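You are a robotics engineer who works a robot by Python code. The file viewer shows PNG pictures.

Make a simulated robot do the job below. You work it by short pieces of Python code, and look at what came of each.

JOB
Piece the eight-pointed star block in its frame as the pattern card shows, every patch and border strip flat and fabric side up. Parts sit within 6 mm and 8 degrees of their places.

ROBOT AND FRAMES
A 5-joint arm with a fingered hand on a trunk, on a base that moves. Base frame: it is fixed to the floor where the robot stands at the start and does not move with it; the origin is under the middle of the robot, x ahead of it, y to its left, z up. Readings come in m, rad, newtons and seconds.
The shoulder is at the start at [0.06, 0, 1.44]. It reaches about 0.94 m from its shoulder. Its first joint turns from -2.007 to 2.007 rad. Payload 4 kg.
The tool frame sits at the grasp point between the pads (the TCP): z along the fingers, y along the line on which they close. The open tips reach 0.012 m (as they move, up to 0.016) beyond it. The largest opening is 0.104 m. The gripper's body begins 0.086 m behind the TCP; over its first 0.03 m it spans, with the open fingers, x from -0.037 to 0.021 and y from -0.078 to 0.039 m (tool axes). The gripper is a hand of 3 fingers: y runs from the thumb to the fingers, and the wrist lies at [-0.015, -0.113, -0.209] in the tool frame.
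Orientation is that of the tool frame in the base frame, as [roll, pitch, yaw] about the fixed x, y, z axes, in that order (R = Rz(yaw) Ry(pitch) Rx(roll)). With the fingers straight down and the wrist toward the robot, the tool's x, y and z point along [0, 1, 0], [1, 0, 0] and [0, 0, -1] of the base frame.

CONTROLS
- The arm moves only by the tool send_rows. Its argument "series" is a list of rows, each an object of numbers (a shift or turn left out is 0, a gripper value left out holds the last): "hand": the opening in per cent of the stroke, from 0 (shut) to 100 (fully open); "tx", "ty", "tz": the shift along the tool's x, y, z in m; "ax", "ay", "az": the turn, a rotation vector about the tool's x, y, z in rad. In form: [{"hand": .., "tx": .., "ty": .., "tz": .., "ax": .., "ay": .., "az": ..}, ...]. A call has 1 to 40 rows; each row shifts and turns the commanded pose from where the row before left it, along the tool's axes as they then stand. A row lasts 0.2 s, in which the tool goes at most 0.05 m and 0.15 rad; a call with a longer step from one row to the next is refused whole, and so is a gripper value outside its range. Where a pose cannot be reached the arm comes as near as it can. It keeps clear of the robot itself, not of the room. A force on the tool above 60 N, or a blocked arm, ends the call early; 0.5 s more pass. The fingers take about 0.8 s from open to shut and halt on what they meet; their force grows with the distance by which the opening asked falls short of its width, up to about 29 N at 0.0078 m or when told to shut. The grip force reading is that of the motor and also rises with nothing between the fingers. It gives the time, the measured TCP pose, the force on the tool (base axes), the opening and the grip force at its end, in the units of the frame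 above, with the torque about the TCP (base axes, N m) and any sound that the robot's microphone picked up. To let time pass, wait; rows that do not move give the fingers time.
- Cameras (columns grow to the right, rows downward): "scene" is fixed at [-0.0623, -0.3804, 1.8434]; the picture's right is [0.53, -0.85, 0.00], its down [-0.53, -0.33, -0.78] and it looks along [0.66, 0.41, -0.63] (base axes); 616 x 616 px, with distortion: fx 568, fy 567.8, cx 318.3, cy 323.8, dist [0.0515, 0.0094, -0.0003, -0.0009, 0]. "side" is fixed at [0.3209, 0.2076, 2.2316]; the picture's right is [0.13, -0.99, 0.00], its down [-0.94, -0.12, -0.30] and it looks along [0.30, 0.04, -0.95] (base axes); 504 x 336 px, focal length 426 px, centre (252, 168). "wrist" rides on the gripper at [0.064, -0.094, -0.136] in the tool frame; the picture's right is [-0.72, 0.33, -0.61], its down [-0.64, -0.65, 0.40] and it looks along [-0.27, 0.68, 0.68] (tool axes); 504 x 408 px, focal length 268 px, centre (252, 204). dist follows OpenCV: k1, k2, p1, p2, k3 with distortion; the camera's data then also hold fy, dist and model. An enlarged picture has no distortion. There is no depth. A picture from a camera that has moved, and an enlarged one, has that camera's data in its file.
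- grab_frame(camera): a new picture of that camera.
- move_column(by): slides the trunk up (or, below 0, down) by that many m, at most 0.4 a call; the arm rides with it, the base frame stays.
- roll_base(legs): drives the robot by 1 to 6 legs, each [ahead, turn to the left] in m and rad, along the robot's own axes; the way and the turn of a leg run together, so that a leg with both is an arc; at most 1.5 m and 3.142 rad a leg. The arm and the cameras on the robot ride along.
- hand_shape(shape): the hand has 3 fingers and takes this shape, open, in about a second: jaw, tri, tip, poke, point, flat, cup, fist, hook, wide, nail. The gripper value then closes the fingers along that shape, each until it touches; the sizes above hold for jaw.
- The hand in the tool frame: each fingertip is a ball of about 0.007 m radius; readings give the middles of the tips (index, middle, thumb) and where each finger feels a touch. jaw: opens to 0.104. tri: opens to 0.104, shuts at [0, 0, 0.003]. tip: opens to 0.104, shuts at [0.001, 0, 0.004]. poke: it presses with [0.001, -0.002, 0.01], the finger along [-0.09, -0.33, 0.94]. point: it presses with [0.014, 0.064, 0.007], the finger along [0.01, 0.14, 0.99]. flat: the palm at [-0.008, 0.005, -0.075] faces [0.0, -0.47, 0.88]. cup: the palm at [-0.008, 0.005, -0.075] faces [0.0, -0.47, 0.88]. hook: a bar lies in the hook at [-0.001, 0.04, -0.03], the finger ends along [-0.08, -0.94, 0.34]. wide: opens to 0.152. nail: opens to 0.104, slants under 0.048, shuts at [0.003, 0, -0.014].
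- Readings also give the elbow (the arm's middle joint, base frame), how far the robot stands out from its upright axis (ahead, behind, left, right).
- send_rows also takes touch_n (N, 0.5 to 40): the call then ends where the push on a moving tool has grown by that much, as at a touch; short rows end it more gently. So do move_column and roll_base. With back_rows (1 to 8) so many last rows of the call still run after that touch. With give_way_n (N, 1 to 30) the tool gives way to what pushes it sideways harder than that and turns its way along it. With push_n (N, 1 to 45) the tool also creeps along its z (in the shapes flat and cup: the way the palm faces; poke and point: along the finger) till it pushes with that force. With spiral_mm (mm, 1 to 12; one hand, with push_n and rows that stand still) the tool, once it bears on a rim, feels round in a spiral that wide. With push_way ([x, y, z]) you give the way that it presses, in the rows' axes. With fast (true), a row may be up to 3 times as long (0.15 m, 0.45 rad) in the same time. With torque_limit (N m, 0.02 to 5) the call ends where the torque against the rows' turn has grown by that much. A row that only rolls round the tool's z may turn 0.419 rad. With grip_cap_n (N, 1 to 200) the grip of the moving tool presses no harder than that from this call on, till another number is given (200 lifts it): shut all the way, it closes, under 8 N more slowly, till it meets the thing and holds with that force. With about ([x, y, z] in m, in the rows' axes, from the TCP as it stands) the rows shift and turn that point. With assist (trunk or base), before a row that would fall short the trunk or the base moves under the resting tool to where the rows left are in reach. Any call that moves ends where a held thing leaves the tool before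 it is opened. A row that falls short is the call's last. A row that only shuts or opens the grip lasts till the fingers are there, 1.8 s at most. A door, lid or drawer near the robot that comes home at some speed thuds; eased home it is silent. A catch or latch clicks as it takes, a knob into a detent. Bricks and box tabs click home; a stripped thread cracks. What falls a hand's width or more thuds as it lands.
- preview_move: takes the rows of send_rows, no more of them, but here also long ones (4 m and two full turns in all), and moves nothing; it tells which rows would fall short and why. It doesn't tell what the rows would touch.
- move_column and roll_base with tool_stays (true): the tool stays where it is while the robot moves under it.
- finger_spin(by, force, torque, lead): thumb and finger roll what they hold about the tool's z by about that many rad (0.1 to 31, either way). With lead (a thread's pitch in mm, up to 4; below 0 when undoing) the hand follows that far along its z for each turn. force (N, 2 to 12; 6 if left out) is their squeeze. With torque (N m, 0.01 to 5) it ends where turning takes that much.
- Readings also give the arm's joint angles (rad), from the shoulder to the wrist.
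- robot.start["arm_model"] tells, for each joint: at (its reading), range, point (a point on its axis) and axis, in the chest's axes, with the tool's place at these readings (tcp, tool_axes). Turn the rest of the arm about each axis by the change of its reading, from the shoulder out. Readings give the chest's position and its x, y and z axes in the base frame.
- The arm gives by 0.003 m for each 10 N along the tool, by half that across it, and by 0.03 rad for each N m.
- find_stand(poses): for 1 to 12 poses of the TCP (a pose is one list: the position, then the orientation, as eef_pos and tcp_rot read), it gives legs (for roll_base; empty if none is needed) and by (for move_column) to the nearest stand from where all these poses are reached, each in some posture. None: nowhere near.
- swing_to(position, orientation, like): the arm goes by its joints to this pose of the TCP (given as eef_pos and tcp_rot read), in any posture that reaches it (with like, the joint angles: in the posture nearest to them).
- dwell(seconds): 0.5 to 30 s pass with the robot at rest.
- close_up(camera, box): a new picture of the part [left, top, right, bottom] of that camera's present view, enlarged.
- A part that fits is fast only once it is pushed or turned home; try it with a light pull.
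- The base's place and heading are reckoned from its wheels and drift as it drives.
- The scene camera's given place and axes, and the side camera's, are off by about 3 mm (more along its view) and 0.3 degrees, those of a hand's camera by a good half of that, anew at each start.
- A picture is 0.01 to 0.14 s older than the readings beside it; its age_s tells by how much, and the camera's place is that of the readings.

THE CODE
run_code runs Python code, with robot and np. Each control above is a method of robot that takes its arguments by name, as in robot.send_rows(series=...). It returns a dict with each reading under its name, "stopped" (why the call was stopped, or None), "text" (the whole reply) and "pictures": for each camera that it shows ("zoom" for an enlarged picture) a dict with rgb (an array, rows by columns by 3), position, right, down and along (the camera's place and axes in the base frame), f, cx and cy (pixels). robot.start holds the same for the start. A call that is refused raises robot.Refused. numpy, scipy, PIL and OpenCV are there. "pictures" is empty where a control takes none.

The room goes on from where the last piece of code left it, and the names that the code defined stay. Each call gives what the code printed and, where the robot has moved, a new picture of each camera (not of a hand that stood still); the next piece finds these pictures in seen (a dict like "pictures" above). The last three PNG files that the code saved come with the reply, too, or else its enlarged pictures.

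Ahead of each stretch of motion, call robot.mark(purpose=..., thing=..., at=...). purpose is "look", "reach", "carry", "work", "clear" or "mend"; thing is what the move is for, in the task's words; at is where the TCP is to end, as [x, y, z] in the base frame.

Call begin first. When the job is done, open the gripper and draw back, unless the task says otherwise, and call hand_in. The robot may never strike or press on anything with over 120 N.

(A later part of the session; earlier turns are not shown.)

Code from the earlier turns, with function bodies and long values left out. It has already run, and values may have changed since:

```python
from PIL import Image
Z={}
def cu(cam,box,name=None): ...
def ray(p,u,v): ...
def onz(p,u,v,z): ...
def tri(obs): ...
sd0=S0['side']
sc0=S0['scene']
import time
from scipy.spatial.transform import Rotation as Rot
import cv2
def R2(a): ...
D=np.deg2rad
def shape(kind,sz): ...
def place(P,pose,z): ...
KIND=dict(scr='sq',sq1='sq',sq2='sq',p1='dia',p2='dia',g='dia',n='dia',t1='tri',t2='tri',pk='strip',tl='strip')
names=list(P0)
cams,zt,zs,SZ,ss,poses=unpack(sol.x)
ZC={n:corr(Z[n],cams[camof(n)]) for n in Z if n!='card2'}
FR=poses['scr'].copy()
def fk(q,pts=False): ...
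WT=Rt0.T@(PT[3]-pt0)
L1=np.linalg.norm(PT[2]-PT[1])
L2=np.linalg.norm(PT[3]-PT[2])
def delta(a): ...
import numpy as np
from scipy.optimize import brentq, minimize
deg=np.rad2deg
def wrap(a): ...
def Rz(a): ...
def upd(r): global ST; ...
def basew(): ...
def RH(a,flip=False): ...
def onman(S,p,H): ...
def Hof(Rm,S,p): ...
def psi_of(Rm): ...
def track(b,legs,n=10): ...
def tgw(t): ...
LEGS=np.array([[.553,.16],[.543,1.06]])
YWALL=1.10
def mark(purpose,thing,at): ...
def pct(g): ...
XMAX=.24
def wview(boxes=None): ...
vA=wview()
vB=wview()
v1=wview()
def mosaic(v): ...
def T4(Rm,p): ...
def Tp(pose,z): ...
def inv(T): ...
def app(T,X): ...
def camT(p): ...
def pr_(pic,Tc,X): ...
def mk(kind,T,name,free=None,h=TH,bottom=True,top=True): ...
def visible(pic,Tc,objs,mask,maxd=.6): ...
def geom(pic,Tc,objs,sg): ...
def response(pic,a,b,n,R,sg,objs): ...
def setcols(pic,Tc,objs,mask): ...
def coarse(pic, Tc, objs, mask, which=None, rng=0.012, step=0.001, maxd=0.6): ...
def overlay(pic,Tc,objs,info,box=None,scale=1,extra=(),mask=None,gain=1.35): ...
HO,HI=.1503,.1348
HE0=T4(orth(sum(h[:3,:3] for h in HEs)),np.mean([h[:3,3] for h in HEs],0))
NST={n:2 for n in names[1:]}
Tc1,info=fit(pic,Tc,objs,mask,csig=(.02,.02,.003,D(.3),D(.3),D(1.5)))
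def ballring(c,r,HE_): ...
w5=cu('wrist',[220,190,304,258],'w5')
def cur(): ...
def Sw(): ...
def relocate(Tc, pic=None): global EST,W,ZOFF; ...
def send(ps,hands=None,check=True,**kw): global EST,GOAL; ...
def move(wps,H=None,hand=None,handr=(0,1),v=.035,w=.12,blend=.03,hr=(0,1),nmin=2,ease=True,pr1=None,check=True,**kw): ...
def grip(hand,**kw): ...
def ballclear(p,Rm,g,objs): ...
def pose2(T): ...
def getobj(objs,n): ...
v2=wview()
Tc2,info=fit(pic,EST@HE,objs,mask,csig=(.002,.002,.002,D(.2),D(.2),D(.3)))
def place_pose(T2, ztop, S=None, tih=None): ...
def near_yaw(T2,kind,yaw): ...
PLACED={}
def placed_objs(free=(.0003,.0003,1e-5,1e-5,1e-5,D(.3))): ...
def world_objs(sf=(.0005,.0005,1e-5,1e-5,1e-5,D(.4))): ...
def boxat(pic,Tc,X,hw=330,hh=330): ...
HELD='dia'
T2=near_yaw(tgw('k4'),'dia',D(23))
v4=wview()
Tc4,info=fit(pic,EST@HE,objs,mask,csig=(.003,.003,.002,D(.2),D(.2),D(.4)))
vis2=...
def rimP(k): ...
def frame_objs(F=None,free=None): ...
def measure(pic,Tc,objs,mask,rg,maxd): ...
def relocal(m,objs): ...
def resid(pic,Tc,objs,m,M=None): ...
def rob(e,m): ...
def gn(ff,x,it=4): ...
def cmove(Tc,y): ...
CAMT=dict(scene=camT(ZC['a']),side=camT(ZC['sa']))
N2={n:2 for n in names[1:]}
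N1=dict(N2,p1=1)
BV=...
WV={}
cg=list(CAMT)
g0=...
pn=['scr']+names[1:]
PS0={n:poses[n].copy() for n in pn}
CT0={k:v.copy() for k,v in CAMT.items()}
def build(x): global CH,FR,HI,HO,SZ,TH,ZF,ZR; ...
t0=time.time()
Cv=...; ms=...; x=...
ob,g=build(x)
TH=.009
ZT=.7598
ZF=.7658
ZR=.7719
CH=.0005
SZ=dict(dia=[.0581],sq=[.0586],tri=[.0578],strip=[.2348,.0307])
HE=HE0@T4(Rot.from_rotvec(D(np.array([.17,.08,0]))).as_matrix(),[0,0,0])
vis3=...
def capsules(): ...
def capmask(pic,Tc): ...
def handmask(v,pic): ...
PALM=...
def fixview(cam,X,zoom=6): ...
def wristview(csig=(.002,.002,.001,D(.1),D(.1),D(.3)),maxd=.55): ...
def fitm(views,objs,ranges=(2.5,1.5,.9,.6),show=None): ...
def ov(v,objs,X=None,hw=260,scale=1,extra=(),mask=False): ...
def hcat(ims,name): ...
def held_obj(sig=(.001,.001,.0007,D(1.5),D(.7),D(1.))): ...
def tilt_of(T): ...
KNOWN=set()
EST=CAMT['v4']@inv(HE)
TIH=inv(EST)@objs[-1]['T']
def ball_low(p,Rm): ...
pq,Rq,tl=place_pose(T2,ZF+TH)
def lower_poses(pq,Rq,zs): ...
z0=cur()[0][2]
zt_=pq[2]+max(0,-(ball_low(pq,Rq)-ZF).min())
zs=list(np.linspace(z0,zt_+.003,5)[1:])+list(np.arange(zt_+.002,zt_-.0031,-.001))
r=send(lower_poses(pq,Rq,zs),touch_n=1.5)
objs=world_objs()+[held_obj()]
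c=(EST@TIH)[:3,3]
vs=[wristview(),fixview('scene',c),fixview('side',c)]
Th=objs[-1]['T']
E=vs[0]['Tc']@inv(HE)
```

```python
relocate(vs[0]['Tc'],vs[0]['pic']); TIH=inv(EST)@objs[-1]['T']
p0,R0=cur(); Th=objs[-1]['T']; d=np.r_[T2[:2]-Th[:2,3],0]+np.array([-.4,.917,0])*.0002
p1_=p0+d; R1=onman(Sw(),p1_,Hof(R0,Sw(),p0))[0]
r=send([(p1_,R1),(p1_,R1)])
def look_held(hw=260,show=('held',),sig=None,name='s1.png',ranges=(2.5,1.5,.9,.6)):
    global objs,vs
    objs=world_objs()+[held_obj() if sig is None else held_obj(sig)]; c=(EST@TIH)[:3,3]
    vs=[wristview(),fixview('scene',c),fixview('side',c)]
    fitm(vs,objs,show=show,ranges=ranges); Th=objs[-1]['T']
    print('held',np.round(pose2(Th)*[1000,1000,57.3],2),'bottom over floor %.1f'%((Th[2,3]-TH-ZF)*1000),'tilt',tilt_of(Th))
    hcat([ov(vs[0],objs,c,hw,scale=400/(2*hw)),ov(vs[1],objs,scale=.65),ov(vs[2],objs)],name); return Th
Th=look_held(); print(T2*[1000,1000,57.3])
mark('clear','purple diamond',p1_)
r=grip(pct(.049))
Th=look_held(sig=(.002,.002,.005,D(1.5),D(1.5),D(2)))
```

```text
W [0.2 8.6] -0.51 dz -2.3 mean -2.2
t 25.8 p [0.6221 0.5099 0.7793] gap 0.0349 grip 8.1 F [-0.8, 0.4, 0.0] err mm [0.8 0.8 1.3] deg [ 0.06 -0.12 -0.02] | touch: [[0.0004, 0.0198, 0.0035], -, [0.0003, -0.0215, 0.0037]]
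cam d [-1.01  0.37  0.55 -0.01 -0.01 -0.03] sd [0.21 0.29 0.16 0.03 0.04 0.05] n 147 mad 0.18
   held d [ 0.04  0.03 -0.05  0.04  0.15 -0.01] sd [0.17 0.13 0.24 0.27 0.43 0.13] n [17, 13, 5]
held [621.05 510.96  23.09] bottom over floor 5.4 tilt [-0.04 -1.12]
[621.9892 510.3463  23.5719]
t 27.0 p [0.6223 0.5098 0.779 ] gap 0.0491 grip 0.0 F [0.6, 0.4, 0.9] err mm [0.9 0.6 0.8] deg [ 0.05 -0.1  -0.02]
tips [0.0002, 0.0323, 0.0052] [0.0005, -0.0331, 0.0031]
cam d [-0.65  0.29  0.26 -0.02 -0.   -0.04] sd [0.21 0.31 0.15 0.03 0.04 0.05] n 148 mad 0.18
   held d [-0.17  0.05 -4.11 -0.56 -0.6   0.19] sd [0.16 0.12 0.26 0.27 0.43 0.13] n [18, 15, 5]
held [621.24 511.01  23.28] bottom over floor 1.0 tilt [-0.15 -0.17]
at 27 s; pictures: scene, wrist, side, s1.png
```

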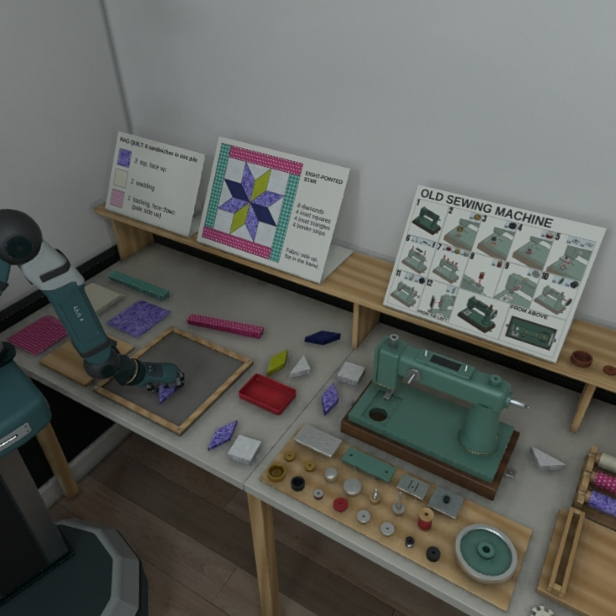

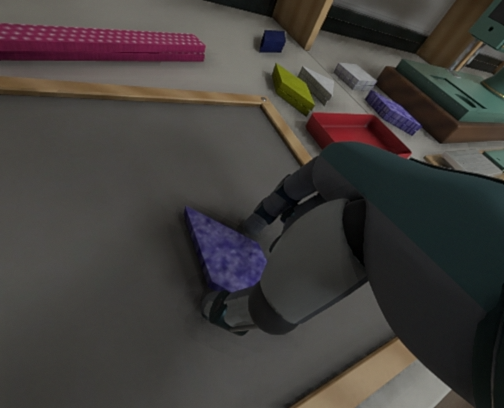

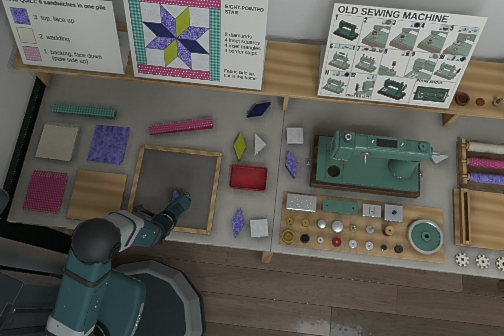

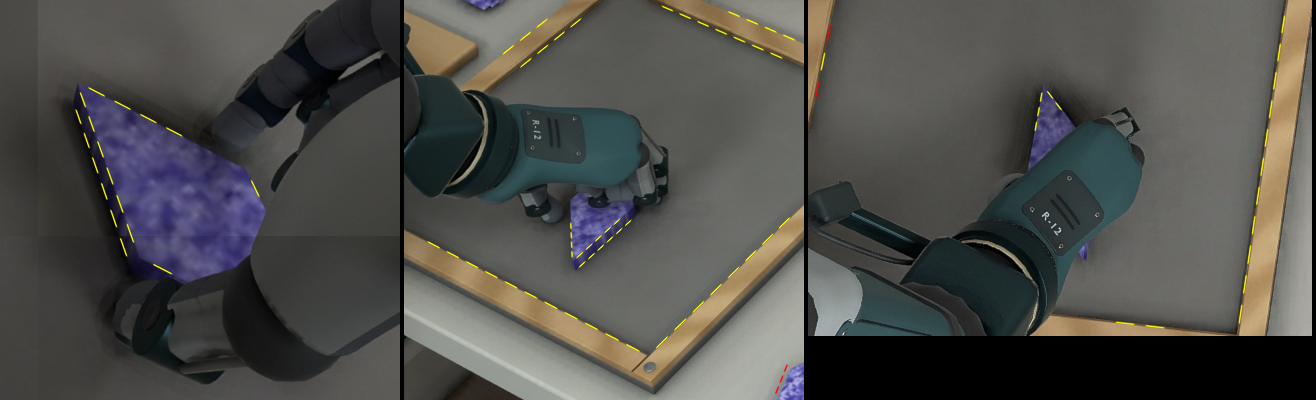

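```python
relocate(vs[0]['Tc'],vs[0]['pic']); PLACED['k4']=('dia',pose2(objs[-1]['T']))
a=robot.close_up(camera='scene',box=[0,330,286,616])['pictures']['zoom']; b=robot.close_up(camera='side',box=[0,196,210,336])['pictures']['zoom']
bw_=basew(); ring=lambda r,z:np.array([[bw_[0]+r*np.cos(t),bw_[1]+r*np.sin(t),z] for t in np.linspace(0,6.283,40)])
def boxp(x0,x1,y,z): return place(np.array([[x1,y],[x0,y],[x0,-y],[x1,-y]]),bw_,z)
ex=[ring(.286,.25),boxp(-.13,.135,.12,.97),boxp(-.08,.08,.08,.3),boxp(-.08,.08,.08,.76)]
hcat([overlay(a,CAMT['scene'],[],None,extra=ex,gain=2.2),overlay(b,CAMT['side'],[],None,extra=ex,gain=2.2)],'s1.png')
```

```text
W [-0.6  8.6] -0.55 dz -2.4 mean -2.3
at 27 s; pictures: s1.png
```

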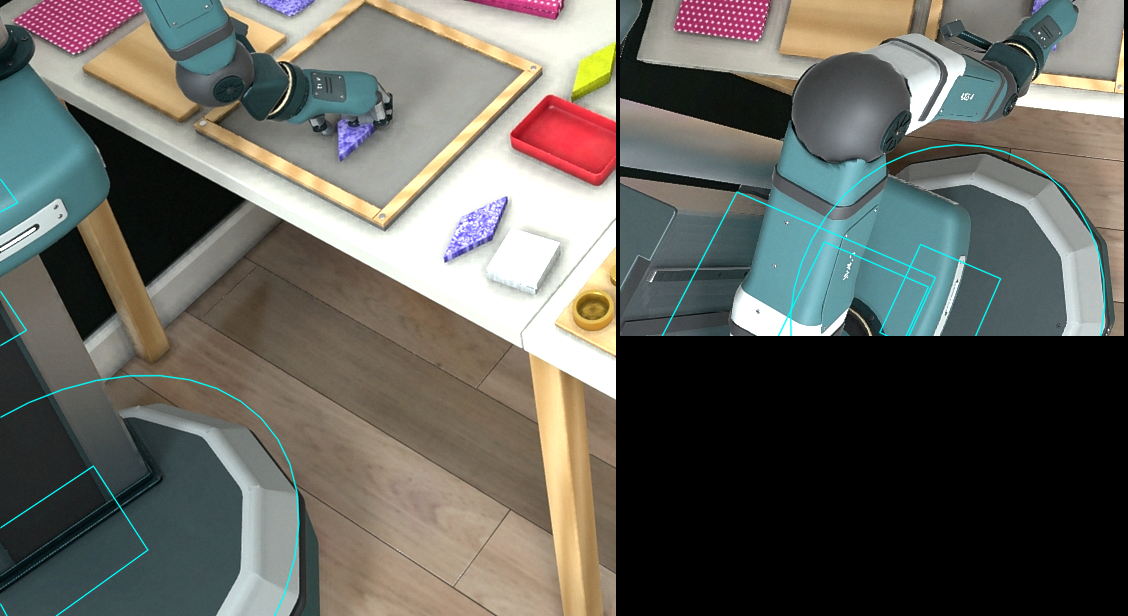

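```python
def asp(p,Tc): return dict(p,position=Tc[:3,3],right=Tc[:3,0],down=Tc[:3,1],along=Tc[:3,2])
A_,B_=asp(a,CAMT['scene']),asp(b,CAMT['side'])
loc=lambda X:np.r_[R2(-bw_[2])@(X[:2]-bw_[:2]),X[2]]
X,e=tri([(A_,62,207),(B_,342,259)]); print('vent end',loc(X),e)
for z in(.2,.25,.3,.35): print('mast foot',z,loc(onz(A_,157,472,z)),'base vertex',loc(onz(A_,205,437,z)),loc(onz(A_,245,492,z)),'side',loc(onz(B_,972-620,185,z)),loc(onz(B_,1040-620,205,z)))
for z in(.85,.9,.95,1.): print('carriage',z,loc(onz(A_,108,175,z)),loc(onz(B_,345,212,z)),loc(onz(B_,270,178,z)))
for z in(.7,.76,1.,1.3,1.6): print('mast edge',z,loc(onz(A_,40,258,z)),loc(onz(B_,150,192,z)),loc(onz(B_,55,208,z)),loc(onz(B_,3,175,z)))
```

```text
vent end [0.1515 0.1489 0.9545] [np.float64(0.00044867285465046564), np.float64(0.0004486728546506123)]
mast foot 0.2 [-0.0855  0.1441  0.2   ] base vertex [-0.0885  0.2192  0.2   ] [0.0291 0.2186 0.2   ] side [-0.0639  0.2054  0.2   ] [0.0743 0.2195 0.2   ]
mast foot 0.25 [-0.049   0.1405  0.25  ] base vertex [-0.0519  0.2134  0.25  ] [0.0621 0.2128 0.25  ] side [-0.0513  0.207   0.25  ] [0.0834 0.2208 0.25  ]
mast foot 0.3 [-0.0125  0.137   0.3   ] base vertex [-0.0153  0.2076  0.3   ] [0.0951 0.207  0.3   ] side [-0.0388  0.2086  0.3   ] [0.0925 0.2221 0.3   ]
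mast foot 0.35 [0.024  0.1335 0.35  ] base vertex [0.0212 0.2017 0.35  ] [0.1281 0.2012 0.35  ] side [-0.0263  0.2103  0.35  ] [0.1016 0.2234 0.35  ]
carriage 0.85 [0.0285 0.2175 0.85  ] [0.1054 0.1925 0.85  ] [-0.0057  0.1952  0.85  ]
carriage 0.9 [0.0832 0.208  0.9   ] [0.1176 0.1954 0.9   ] [0.0106 0.198  0.9   ]
carriage 0.95 [0.1379 0.1984 0.95  ] [0.1299 0.1982 0.95  ] [0.0269 0.2008 0.95  ]
carriage 1.0 [0.1926 0.1889 1.    ] [0.1422 0.2011 1.    ] [0.0432 0.2036 1.    ]
mast edge 0.7 [-0.0659  0.1338  0.7   ] [-0.2084  0.1049  0.7   ] [-0.3258  0.0345  0.7   ] [-0.421   0.0472  0.7   ]
mast edge 0.76 [-0.0039  0.1282  0.76  ] [-0.1828  0.1115  0.76  ] [-0.2956  0.0438  0.76  ] [-0.387  0.056  0.76 ]
mast edge 1.0 [0.244  0.1061 1.    ] [-0.0804  0.1377  1.    ] [-0.1748  0.0811  1.    ] [-0.2513  0.0913  1.    ]
mast edge 1.3 [0.5539 0.0783 1.3   ] [0.0476 0.1706 1.3   ] [-0.0238  0.1277  1.3   ] [-0.0816  0.1354  1.3   ]
mast edge 1.6 [0.8638 0.0506 1.6   ] [0.1756 0.2034 1.6   ] [0.1272 0.1743 1.6   ] [0.088  0.1796 1.6   ]
at 27 s; pictures: none, as the robot has not moved
```

```python
pB=mosaic(vB); pA=mosaic(vA)
sc_sh=robot.close_up(camera='scene',box=[280,240,420,380])['pictures']['zoom']
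def line(x0,z,ys=(.1,1.08)): return np.array([[x0-(y-.275)*np.tan(D(1.1)),y,z] for y in ys])
ex=[line(.975,.98),line(.975,.96)]
sd_sh=robot.close_up(camera='side',box=[220,65,340,145])['pictures']['zoom']
i1=overlay(pB,CAMT['vB'],[],None,box=[900,0,1512,400],extra=ex); i2=overlay(sc_sh,CAMT['scene'],[],None,extra=ex); i3=overlay(sd_sh,CAMT['side'],[],None,extra=ex)
hcat([i1,i2,i3],'s1.png')
p,Rm=cur(); wv=fixview('scene',p+Rm@WT*.8,4); ws=fixview('side',p+Rm@WT*.8,4)
def sph(c,r,Tc): return ballring(np.asarray(c),r,Tc)
cs=[(WT,.045),([-.015,-.071,-.153],.04),([-.01,-.03,-.1],.035),([-.005,.01,-.07],.03),([.064,-.094,-.136],.02)]
hcat([overlay(v['pic'],v['Tc'],[],None,extra=[sph(p+Rm@np.array(c),r,v['Tc']) for c,r in cs]) for v in(wv,ws)],'s2.png')
```

```text
at 27 s; pictures: s1.png, s2.png
```

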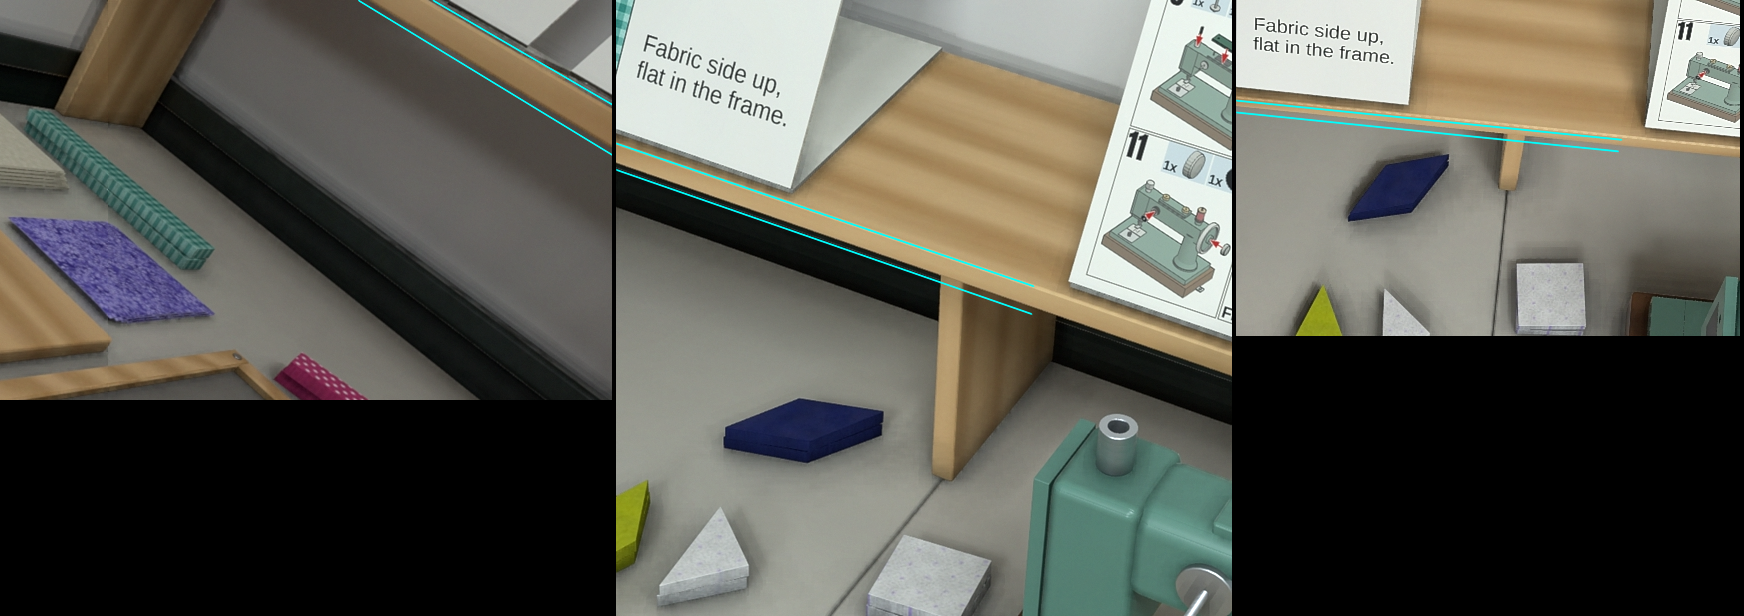

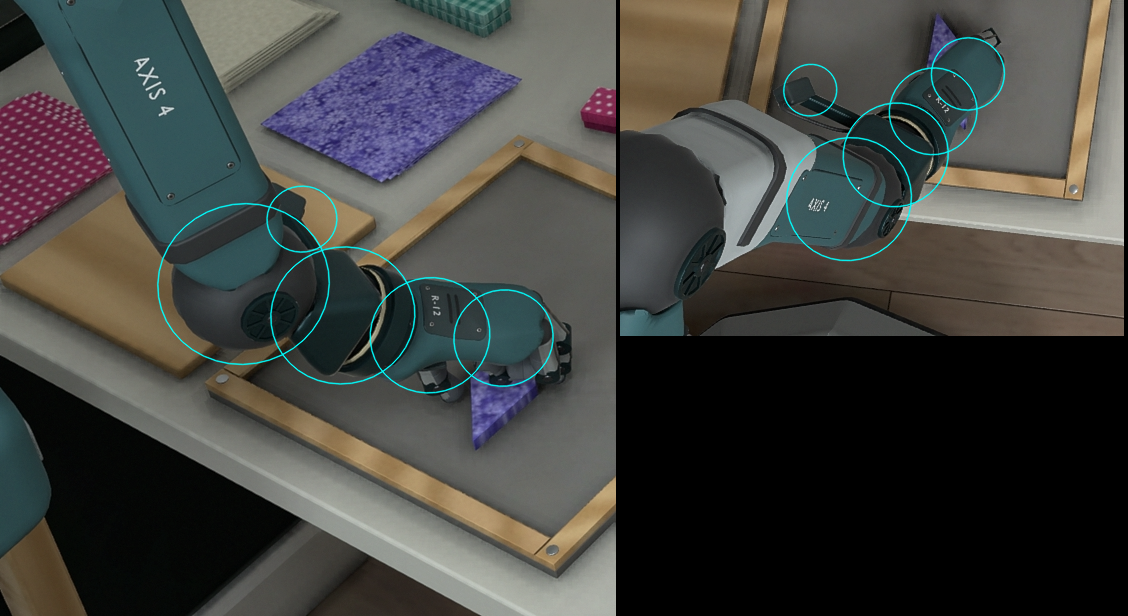

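```python
pl=r'''
BOX=np.array([[.98,1.3,-1.,1.2,.96,1.35],[1.022,1.3,.165,.19,.7,.97],[1.03,1.3,-.44,-.41,.7,.97],[.743,.95,-.32,.06,.7,.818],[.80,.88,-.285,.022,.8,1.032],[.775,.82,-.11,-.06,.95,.995],
 [.833,.857,-.33,-.28,.96,.986],[.79,.90,-.29,-.19,.8,1.0],[.52,.73,-.42,.02,.7,.808],[.52,.73,0,.14,.7,.785],[.5,1.0,-1.2,-.457,.7,.815],[-1,2,1.11,2,0,3]])
BN=['shelf','bracket','bracket2','bed','head','pin','shaft','pillar','parts','parts2','rack','wall']
def boxd(X):
    X=np.array(X,float); X=X.copy(); Y=X[:,None,:].repeat(len(BOX),1); Y[:,0,0]+=.019*(X[:,1]-.275)
    lo,hi=BOX[:,0::2],BOX[:,1::2]; q=np.maximum(lo-Y,Y-hi); return np.linalg.norm(np.maximum(q,0),axis=2)+np.minimum(q.max(2),0)
HS=np.array([[*WT,.043],[-.015,-.071,-.153,.04],[-.01,-.03,-.1,.035],[-.005,.012,-.07,.032],[.068,-.098,-.14,.022],[0,.045,-.03,.014],[0,-.045,-.04,.018],[-.012,.03,-.035,.015]])
def Rt(psi,a):
    c,s,ca,sa=np.cos(psi),np.sin(psi),np.cos(a),np.sin(a)
    return np.array([[-s*ca,c,-s*sa],[c*ca,s,c*sa],[sa,0,-ca]])
def spheres(S,p,Rm):
    X=p+HS[:,:3]@Rm.T; w=X[0]; d=w-S; L=min(np.linalg.norm(d),L1+L2-1e-4); u=d/np.linalg.norm(d); x=(L1*L1-L2*L2+L*L)/(2*L)
    up=np.array([0,0,1.])-u*u[2]; e=S+u*x+up/np.linalg.norm(up)*np.sqrt(max(L1*L1-x*x,0))
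    t=np.array([.17,.34,.5,.67,.84,1.])[:,None]
    return np.vstack([X,w+(e-w)*t]),np.r_[HS[:,3],.045,.048,.05,.052,.055,.06]
def aclear(S,p,Rm,who=False,extra=None):
    X,r=spheres(S,p,Rm)
    if extra is not None: X=np.vstack([X,p+extra@Rm.T]); r=np.r_[r,np.full(len(extra),.002)]
    d=boxd(X)-r[:,None]
    if who: i,j=np.unravel_index(d.argmin(),d.shape); return round(float(d.min()),3),int(i),BN[j]
    return d.min(0)
def bclear(B,vec=False):
    B=np.atleast_2d(B); c,s=np.cos(B[:,2]),np.sin(B[:,2]); out=[]
    for L in LEGS:
        dx,dy=L[0]-B[:,0],L[1]-B[:,1]; lx,ly=c*dx+s*dy,-s*dx+c*dy
        out.append(np.minimum(np.hypot(dx,dy)-.288,np.hypot(np.maximum(abs(lx)-.12,0),np.maximum(abs(ly)-.328,0)))-.028)
    out.append(YWALL+.019*(B[:,0]-.06)-B[:,1]-np.maximum(.288,abs(s)*.12+abs(c)*.328))
    edge=.497-.019*(B[:,1]-.17)
    out.append(edge-.02-B[:,0]-np.maximum(-.03*c,-.27*c)-.145*abs(s)); out.append(XMAX+MARG-B[:,0]); out.append(B[:,0]+.1+MARG)
    return np.array(out) if vec else np.min(out,0)
MARG=.03; XMAX=.36; ZS=1.099
def stage_terms(b,P,psi,a,flip):
    S=np.array([b[0]+.06*np.cos(b[2]),b[1]+.06*np.sin(b[2]),ZS]); Rm=Rt(psi,a); w=P+Rm@WT; al=psi+delta(a)+(np.pi if flip else 0); d=w-S
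    r=d[0]*np.cos(al)+d[1]*np.sin(al); eq=-d[0]*np.sin(al)+d[1]*np.cos(al)
    ineq=np.r_[r-(.36 if flip else .29),(.63 if flip else .672)-np.hypot(r,d[2]),(1.82-abs(wrap(al-b[2])))*.2,aclear(S,P,Rm)[:8]-.014,aclear(S,P+[0,0,.025],Rm)[:8]-.012]
    return eq,ineq,al,r
def plan(b0,stages,nl,afix={},tries=24,seed=0,amax=D(36),verbose=True):
    # stages: (P, psi, tilt group, flip); nl: number of legs ahead of each stage
    gs=sorted({s[2] for s in stages}-set(afix)); N=sum(nl); rs=np.random.RandomState(seed)
    def un(x):
        A=dict(afix); A.update({g:x[2*N+i] for i,g in enumerate(gs)}); return x[:2*N].reshape(-1,2),A
    cache={}
    def ev(x):
        k=x.tobytes()
        if k in cache: return cache[k]
        L,A=un(x); b=b0; j=0; E=[];I=[];B=[]
        for s,n in zip(stages,nl):
            if n:
                tr=track(b,L[j:j+n],6); I.append((bclear(tr,True)-MARG).min(0)); b=tr[-1]; j+=n
            e,i,al,r=stage_terms(b,s[0],s[1],A[s[2]],s[3]); E.append(e); I.append(i); B.append((b,al,r))
        cache.clear() if len(cache)>400 else None
        cache[k]=(np.array(E),np.concatenate(I),B); return cache[k]
    def cost(x):
        L,A=un(x); return np.sqrt(L[:,0]**2+.0004).sum()+.22*np.sqrt(L[:,1]**2+.01).sum()+sum(.35*A[g]**2+.8*A[g]**4 for g in gs)
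    best=None
    for t in range(tries):
        x0=np.r_[np.c_[rs.uniform(-.6,.6,N),rs.uniform(-.8,.8,N)].ravel()*(.3 if t<3 else 1),rs.uniform(-.4,.4,len(gs))]
        try: so=minimize(cost,x0,method='SLSQP',bounds=[(-1.4,1.4),(-3,3)]*N+[(-amax,amax)]*len(gs),constraints=[dict(type='eq',fun=lambda x:ev(x)[0]),dict(type='ineq',fun=lambda x:ev(x)[1])],options=dict(maxiter=60,ftol=1e-5))
        except Exception: continue
        E,I,B=ev(so.x)
        if np.abs(E).max()<5e-4 and I.min()>-2e-3 and (best is None or so.fun<best['cost']):
            L,A=un(so.x); sp=np.split(L,np.cumsum(nl)[:-1]); best=dict(cost=so.fun+.1*N,legs=sp,A=A,B=B); best['cost']=so.fun
    if best is not None: best['cost']+=.1*N
    if verbose: show(best)
    return best
def show(b):
    if b is None: print('no plan'); return
    print('cost %.2f'%b['cost'],'a',{k:round(float(deg(v))) for k,v in b['A'].items()},' | '.join('%s -> (%.2f %.2f h%d) al%d r%.2f'%([(round(float(d),2),round(float(deg(t)))) for d,t in L],B[0][0],B[0][1],deg(B[0][2]),deg(wrap(B[1])),B[2]) for L,B in zip(b['legs'],b['B'])))
def survey(ns,cams_=('scene','side'),wide=True,name='s1.png'):
    # refit the named stacks or placed tiles from the fixed cameras
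    ims=[]
    for n in ns:
        ob=world_objs(None) if False else frame_objs()+placed_objs(None)+[mk(KIND[m],Tp(poses[m],ZT+TH*NST[m]),m,None,bottom=NST[m]==1) for m in names[1:] if NST[m]>0]
        o=getobj(ob,n); c=o['T'][:3,3].copy(); V=[fixview(k,c,6 if o['kind']!='strip' else 4.5) for k in cams_]
        if wide:
            best=None; T0=o['T'].copy()
            for dy in np.arange(-8,8.1,2 if o['kind']!='strip' else .8):
                o['T']=T0@T4(Rz(D(dy)),[0,0,0]); sc=0; ds=[]
                for v in V:
                    d,s=coarse(v['pic'],v['Tc'],ob,v['mask'],which=[n],rng=.005,maxd=3); sc+=s; ds.append((s,d))
                if best is None or sc>best[0]: best=(sc,dy,max(ds,key=lambda t:t[0])[1])
            o['T']=T0@T4(Rz(D(best[1])),[0,0,0]); o['T'][:3,3]+=best[2]
        o['free']=(.002,.002,1e-5,1e-5,1e-5,D(2)); fitm(V,ob,show=[n],ranges=(2.,1.2,.8,.6)); q=pose2(o['T'])
        if n in PLACED: PLACED[n]=(PLACED[n][0],q); print(n,'off',offs(n))
        else: poses[n]=q; KNOWN.add(n); print(n,q[:2],round(deg(q[2]),2))
        ims+=[ov(v,ob,scale=.55 if v['name']=='scene' else .8) for v in V]
    if name: hcat(ims,name)
def offs(n):
    k,q=PLACED[n]; T=near_yaw(tgw(n),k,q[2]); return np.round(np.r_[R2(-FR[2])@(q[:2]-T[:2])*1000,deg(q[2]-T[2])],2)
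'''
exec(pl)
survey(['p1'])
def stg(n,loc,tg,g,flip=False,flipq=False,turn=None):
    # pick stack n with pinch direction psi_local at local point; place on target tg
    M,pl_=loc; q=poses[n]; P=np.r_[q[:2]+R2(q[2])@np.array(M),ZT+TH*max(NST[n],1)]; T=tgw(tg); yaw=T[2] if turn is None else near_yaw(T,KIND[n],q[2]+turn)[2]
    Q=np.r_[T[:2]+R2(yaw)@np.array(M),ZF+TH+.005]
    return [(P,q[2]+pl_,g,flip),(Q,yaw+pl_,g,flipq)]
b0=basew(); t0=time.time()
s1=stg('p1',((0,0),-D(67.5)),'k0',0,turn=D(23))
for nl in([0,1],[1,0],[0,2]): print(nl,end=' '); plan(b0,s1,nl,tries=12)
print(time.time()-t0)
```

```text
p1 d [-0.22 -0.    0.    0.    0.   -0.02] sd [0.15 0.06 0.   0.   0.   0.13] n [2, 24]
p1 [0.5794 0.2919] -1.96
[0, 1] cost 0.25 a {0: 22} [] -> (0.17 0.70 h-103) al-43 r0.40 | [(-0.06, 0)] -> (0.19 0.75 h-103) al-17 r0.43
[1, 0] no plan
[0, 2] cost 0.38 a {0: 22} [] -> (0.17 0.70 h-103) al-43 r0.40 | [(-0.03, 0), (-0.03, 0)] -> (0.19 0.75 h-103) al-17 r0.43
2.6135919094085693
at 27 s; pictures: s1.png
```

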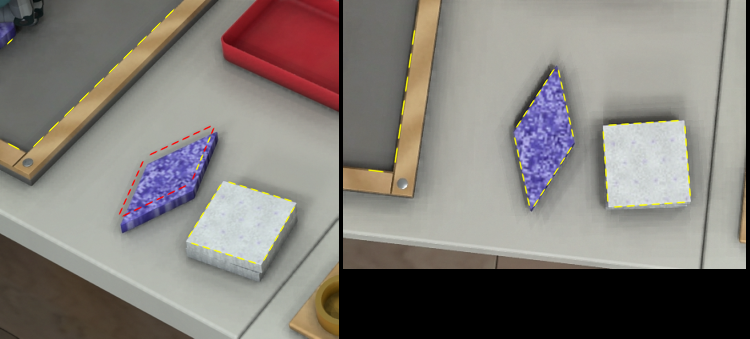

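```python
NST['p1']=1; print(NST); poses['p1']=np.array([.5811,.2914,D(-1)])
survey(['p1'])
# tile thickness and table height from this single tile
for th,zt1 in((.009,.7688),(.010,.7678),(.008,.7698)):
    ob=[dict(mk('dia',Tp(poses['p1'],zt1),'p1',(.002,.002,.002,1e-5,1e-5,D(2))),h=th)]; V=[fixview(k,ob[0]['T'][:3,3]) for k in('scene','side')]
    fitm(V,ob,show=[]); m=V[0]['m']; print(th,ob[0]['T'][2,3],[(t,np.round(np.median(m['e'][[s[4]==t for s in m['sg']]]),2)) for t in('near','far','bot')])
s1=stg('p1',((0,0),-D(67.5)),'k0',0,turn=D(23))
for nl in([0,1],[1,0]): print(nl,end=' '); plan(b0,s1,nl,tries=12)
```

```text
{'sq1': 2, 'sq2': 2, 'p1': 1, 'p2': 2, 'g': 2, 'n': 2, 't1': 2, 't2': 2, 'pk': 2, 'tl': 2}
   p1 d [-1.01 -0.43  0.    0.    0.   -0.99] sd [0.11 0.04 0.   0.   0.   0.09] n [36, 22]
p1 [0.5806 0.292 ] -1.99
   p1 d [ 0.62  0.57 -1.09  0.    0.   -0.04] sd [0.11 0.07 0.14 0.   0.   0.08] n [36, 23]
0.009 0.7677140183743013 [('near', np.float64(-0.02)), ('far', np.float64(-0.06)), ('bot', np.float64(-0.23))]
0.01 0.7677809352365124 [('near', np.float64(-0.07)), ('far', np.float64(0.01)), ('bot', np.float64(0.97))]
   p1 d [ 0.61  0.56 -2.04  0.    0.   -0.05] sd [0.11 0.07 0.14 0.   0.   0.08] n [30, 23]
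0.008 0.7677553262281224 [('near', np.float64(0.02)), ('far', np.float64(-0.07)), ('bot', np.float64(-1.4))]
[0, 1] cost 0.25 a {0: 22} [] -> (0.17 0.70 h-103) al-43 r0.40 | [(-0.05, 0)] -> (0.19 0.75 h-103) al-17 r0.43
[1, 0] no plan
at 27 s; pictures: s1.png
```

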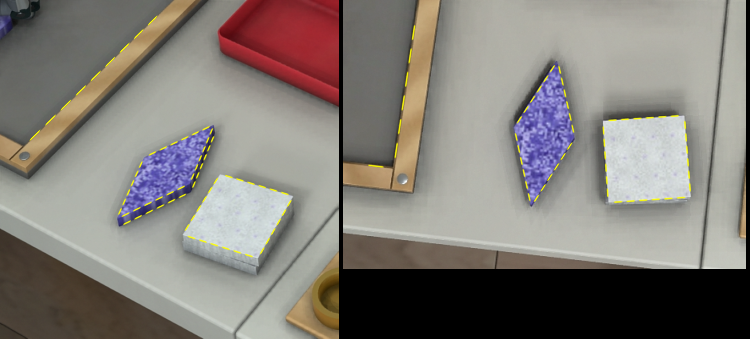

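```python
for n in names[1:]:
    ob=[mk(KIND[n],Tp(poses[n],ZT+TH*NST[n]),n,(.002,.002,.002,1e-5,1e-5,D(2)),bottom=False)]; V=[fixview(k,ob[0]['T'][:3,3],6 if KIND[n]!='strip' else 4.5) for k in('scene','side')]
    if n=='t2': cv2.fillPoly(V[1]['mask'],[np.array([[0,0],[290,0],[290,165],[0,190]],np.int32)],1)
    fitm(V,ob,show=[n]); print('      ',n,round((ob[0]['T'][2,3]-TH*NST[n])*1000,2))
```

```text
sq1 d [-0.01  0.06 -0.05  0.    0.    0.01] sd [0.08 0.07 0.14 0.   0.   0.13] n [24, 24]
       sq1 759.75
   sq2 d [ 0.12 -0.04 -0.29  0.    0.   -0.02] sd [0.12 0.06 0.15 0.   0.   0.15] n [24, 24]
       sq2 759.51
   p1 d [ 0.64  0.56 -1.06  0.    0.   -0.06] sd [0.11 0.07 0.14 0.   0.   0.09] n [24, 23]
       p1 758.74
   p2 d [-0.13 -0.2   0.16  0.    0.    0.01] sd [0.15 0.07 0.19 0.   0.   0.08] n [24, 24]
       p2 759.96
   g d [ 0.16  0.03  0.03  0.    0.   -0.07] sd [0.18 0.1  0.19 0.   0.   0.1 ] n [24, 22]
       g 759.83
   n d [ 0.03 -0.18  0.03  0.    0.   -0.12] sd [0.14 0.11 0.14 0.   0.   0.12] n [24, 24]
       n 759.83
   t1 d [-0.14 -0.1   0.16  0.    0.    0.01] sd [0.14 0.08 0.17 0.   0.   0.13] n [21, 21]
       t1 759.96
   t2 d [ 0.03 -0.05 -0.17  0.    0.    0.02] sd [0.17 0.09 0.21 0.   0.   0.14] n [21, 10]
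       t2 759.63
   pk d [ 0.58  0.61 -1.22  0.    0.    0.04] sd [0.14 0.16 0.21 0.   0.   0.06] n [21, 32]
       pk 758.58
   tl d [ 0.12  0.07 -0.21  0.    0.    0.  ] sd [0.15 0.2  0.2  0.   0.   0.06] n [32, 30]
       tl 759.59
at 27 s; pictures: 225_zoom.png, 226_zoom.png, 227_zoom.png
```

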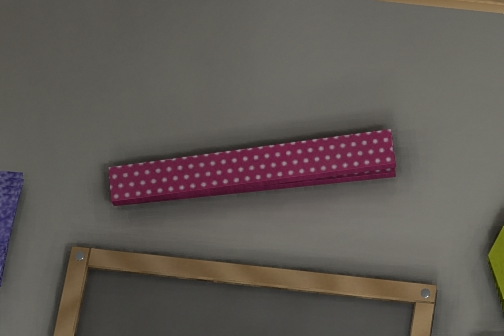

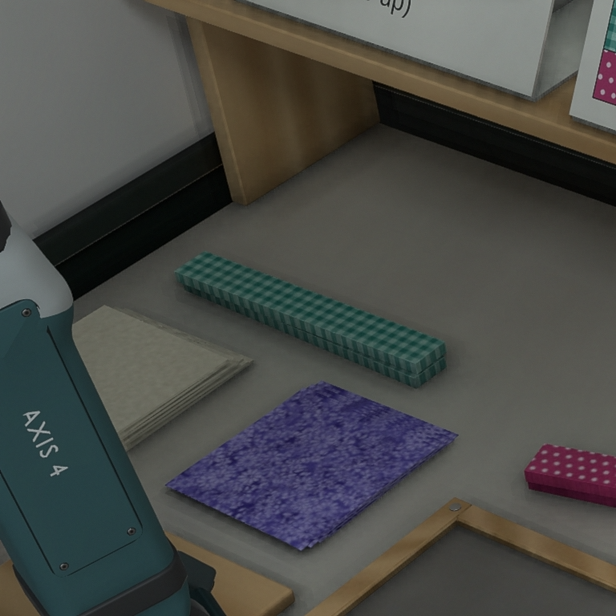

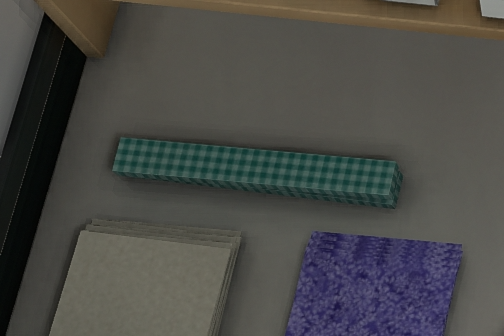

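```python
TH=.010; ZT=.7578
lib5=r'''
def mk(kind,T,name,free=None,h=.0092,bottom=True,top=True):
    return dict(P=shape(kind,SZ[kind]),T=T.copy(),name=name,free=free,h=h,kind=kind,bottom=bottom,top=top)
ZG=.0023   # TCP above the tile top at a grasp
def grasp(n,loc,S=None,flip=False,zg=None):
    M,pl_=loc; q=poses[n]; S=Sw() if S is None else S; psi=q[2]+pl_; C=np.r_[q[:2]+R2(q[2])@np.array(M),0]; z=ZT+TH*NST[n]+(ZG if zg is None else zg); p=np.r_[C[:2],z]
    for _ in range(4):
        a=brentq(lambda a: wrap(psi_of(onman(S,p,RH(a,flip))[0])-psi),-1.,1.); Rm=onman(S,p,RH(a,flip))[0]; p=np.r_[(C-Rm@np.array([.0003,-.0003,.004]))[:2],z]
    return p,Rm,a
def look(n=None,wide=False,name='s1.png',hw=300,fixed=True,draw_=True):
    global objs,vs
    objs=world_objs(); v=wristview(csig=(.01,.01,.0012,D(.12),D(.12),D(1.)) if wide else (.002,.002,.001,D(.1),D(.1),D(.3)))
    if wide:
        d,s=coarse(v['pic'],v['Tc'],objs,v['mask'],rng=.016,maxd=.35); v['Tc'][:3,3]-=d; print('coarse',np.round(d*1000,1),round(s,3))
    vs=[v]; c=None
    if n is not None: c=getobj(objs,n)['T'][:3,3].copy()
    fitm(vs,objs,show=[n],ranges=(4,2.5,1.5,.9,.6) if wide else (2.5,1.5,.9,.6)); relocate(v['Tc'],v['pic'])
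    if n in poses: poses[n]=pose2(getobj(objs,n)['T'])
    if draw_: hcat([ov(v,objs,c,hw,scale=.7),overlay(v['pic'],v['Tc'],objs,v['m'],[0,0,1200,1224],.4)],name)
def descend_grip(n,loc,g,cap=8,flip=False,zg=None):
    global TIH,HELD,FROM
    pg,Rg,a=grasp(n,loc,flip=flip,zg=zg); print('a %.1f'%deg(a),ballclear(pg,Rg,g,world_objs()),aclear(Sw(),pg,Rg,True)); p0,_=cur()
    via=np.r_[pg[:2],min(p0[2],pg[2]+.014)]
    move([via,pg],RH(a,flip),v=.012,blend=.004,hr=(0,.5),nmin=3)
    r=grip(0,grip_cap_n=cap); HELD=KIND[n]; FROM=n; TIH=inv(EST)@Tp(poses[n],ZT+TH*NST[n]); NST[n]-=1; KNOWN.discard(n); return r
'''
exec(lib5)
survey(['p1'],wide=False,name=None)
LOC=((0,0),-D(67.5)); pg,Rg,ag=grasp('p1',LOC); print(pg,deg(ag))
p0,_=cur(); mark('reach','purple diamond',pg)
move([p0+[0,0,.035],pg+[0,0,.045],pg+[0,0,.022]],RH(ag),v=.035,blend=.02)
look('p1')
```

```text
p1 d [ 0.6   0.55  0.    0.    0.   -0.04] sd [0.09 0.04 0.   0.   0.   0.08] n [36, 23]
p1 [0.5812 0.2925] -2.03
[0.5796 0.2916 0.7701] 22.313159670449828
t 29.6 p [0.5812 0.2916 0.7936] gap 0.0482 grip 0.1 F [0.1, -0.7, 0.4] err mm [1.6 0.  1.5] deg [-0.2   0.14  0.41]
cam d [ 1.23  0.53 -1.41 -0.05  0.24  0.16] sd [0.42 0.19 0.35 0.05 0.05 0.05] n 103 mad 0.15
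   p1 d [0.41 0.05 0.   0.   0.   0.06] sd [0.32 0.2  0.   0.   0.   0.17] n [17]
W [0.4 8.6] -0.55 dz -3.0 mean -2.4
at 30 s; pictures: scene, wrist, side, s1.png
```

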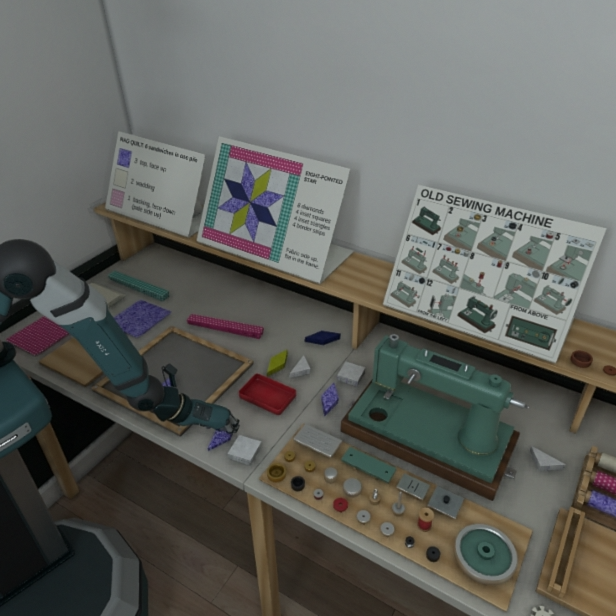

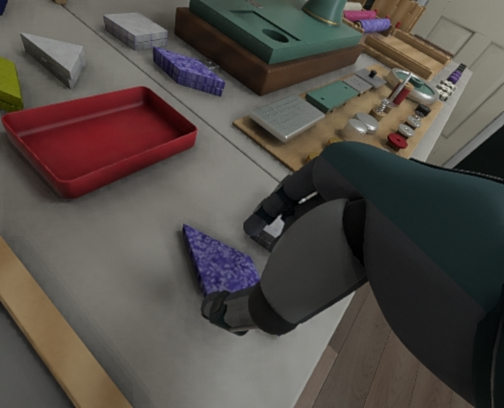

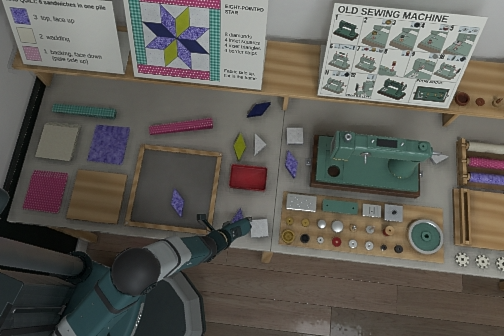

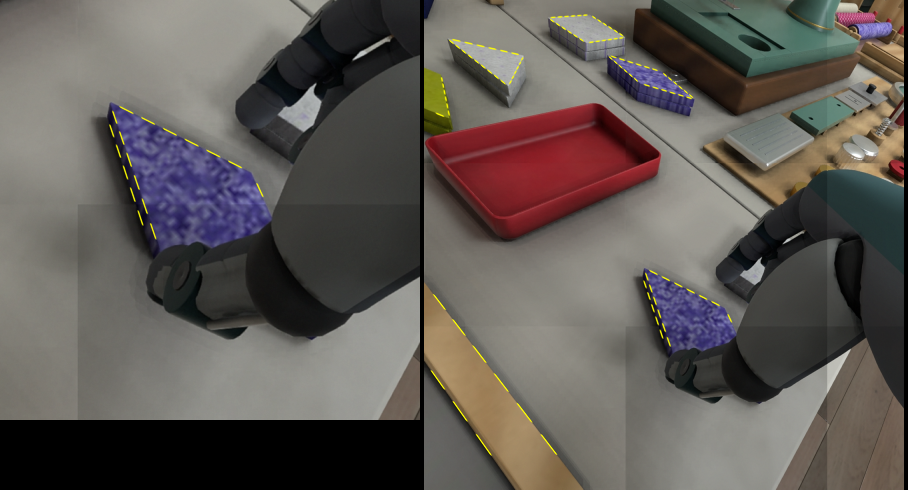

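```python
wz=cu('wrist',[228,165,333,250]); sz_=fixview('scene',EST[:3,3]+[0,0,.01],8)
tp=np.array(ST['r']['fingertips']); print(tp)
ims=[overlay(wz,HE,[],None,extra=[ballring(tp[0],.007,HE)],gain=2.3),overlay(sz_['pic'],sz_['Tc'],[],None,extra=[ballring(app(EST,tp[0]),.007,sz_['Tc'])],gain=1.8)]
hcat(ims,'s1.png')
pg,Rg,ag=grasp('p1',LOC); Tg=T4(Rg,pg)
print(app(inv(Tg),place(shape('sq',SZ['sq']),poses['sq1'],ZT+2*TH))*1000)
def onx(p,u,v,x):
    o,d=ray(asp(p,HE),u,v); return (o+d*(x-o[0])/d[0])*1000
print([onx(w5,250,59,x) for x in(.006,.008,.01)])
```

```text
[[-0.0007  0.031   0.004 ]
 [-0.0089 -0.0039 -0.0474]
 [ 0.0005 -0.0331  0.0031]]
[[  1.1682  42.5137  -7.8385]
 [-52.425   33.2866 -29.6695]
 [-60.9703  91.1556 -33.1504]
 [ -7.3771 100.3827 -11.3194]]
[array([ 6.    , 50.7768, -4.223 ]), array([ 8.    , 45.7759, -8.8011]), array([ 10.    ,  40.775 , -13.3791])]
at 30 s; pictures: s1.png
```

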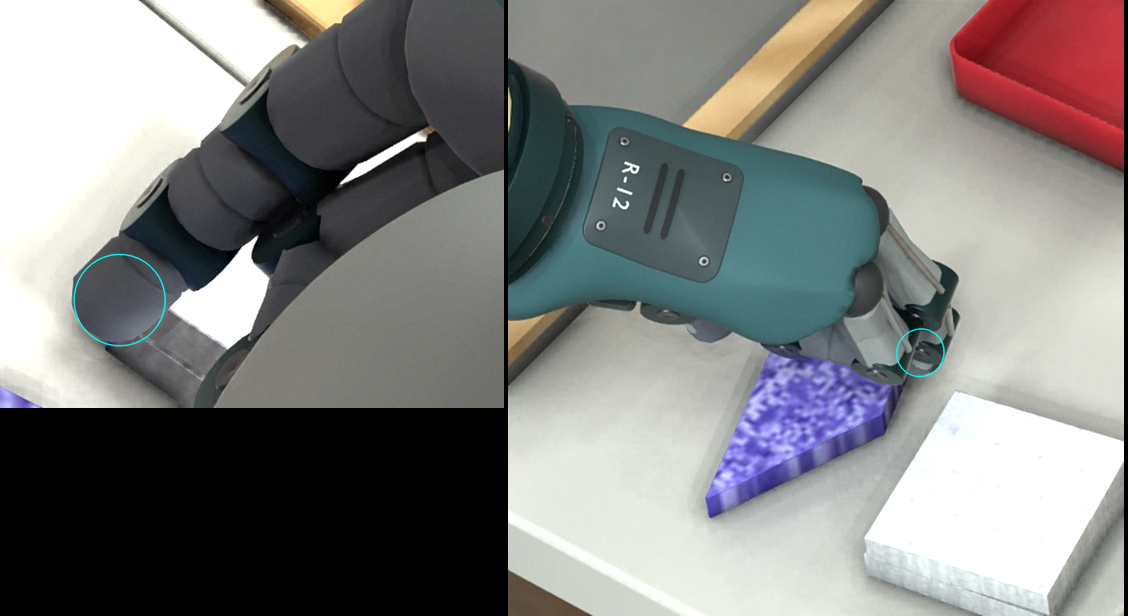

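```python
LOC=(tuple(R2(-D(67.5)+np.pi/2)@np.array([.004,0])),-D(67.5-12))
pg,Rg,ag=grasp('p1',LOC); print(deg(ag),app(inv(T4(Rg,pg)),place(shape('sq',SZ['sq']),poses['sq1'],ZT+2*TH))[0]*1000)
mark('reach','purple diamond',pg)
r=descend_grip('p1',LOC,.048)
Th=look_held(sig=(.002,.002,.001,D(1.5),D(1.5),D(3)),show=('held','sq1')); print(poses['p1'])
```

```text
12.205239260668725 [-13.2844  39.9851 -10.7515]
a 12.2 [[(2.8, 'p1'), (11.2, 'sq1'), (105.9, 'frame')], [(3.3, 'p1'), (51.9, 'frame'), (57.3, 'frame')]] (0.099, 5, 'parts2')
t 31.0 p [0.5864 0.2914 0.7711] gap 0.0482 grip 0.0 F [-0.2, -0.1, 0.4] err mm [ 1.9 -1.7  1. ] deg [ 0.08 -0.49 -0.3 ]
t 32.3 p [0.5863 0.2914 0.7713] gap 0.0376 grip 8.6 F [0.8, -0.1, 0.1] err mm [ 1.5 -1.5  1.1] deg [ 0.06 -0.42 -0.26] | touch: [[0.0011, 0.0191, 0.004], -, [-0.0012, -0.0231, 0.0042]]
tips [-0.0001, 0.0245, 0.0038] [0.0003, -0.0283, 0.0028]
cam d [ 0.17 -0.51  0.5  -0.03 -0.2  -0.31] sd [0.36 0.17 0.38 0.06 0.06 0.04] n 72 mad 0.18
   sq1 d [-0.06 -0.05  0.    0.    0.    0.01] sd [0.05 0.05 0.   0.   0.   0.12] n [0, 24, 20]
   held d [-1.95  0.    0.12 -0.05 -1.33  2.49] sd [0.2  0.14 0.22 0.41 0.49 0.18] n [14, 15, 3]
held [580.71 293.52   0.21] bottom over floor -7.3 tilt [-0.89  1.17]
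[ 0.5816  0.2926 -0.0343]
at 32 s; pictures: scene, wrist, side, s1.png
```

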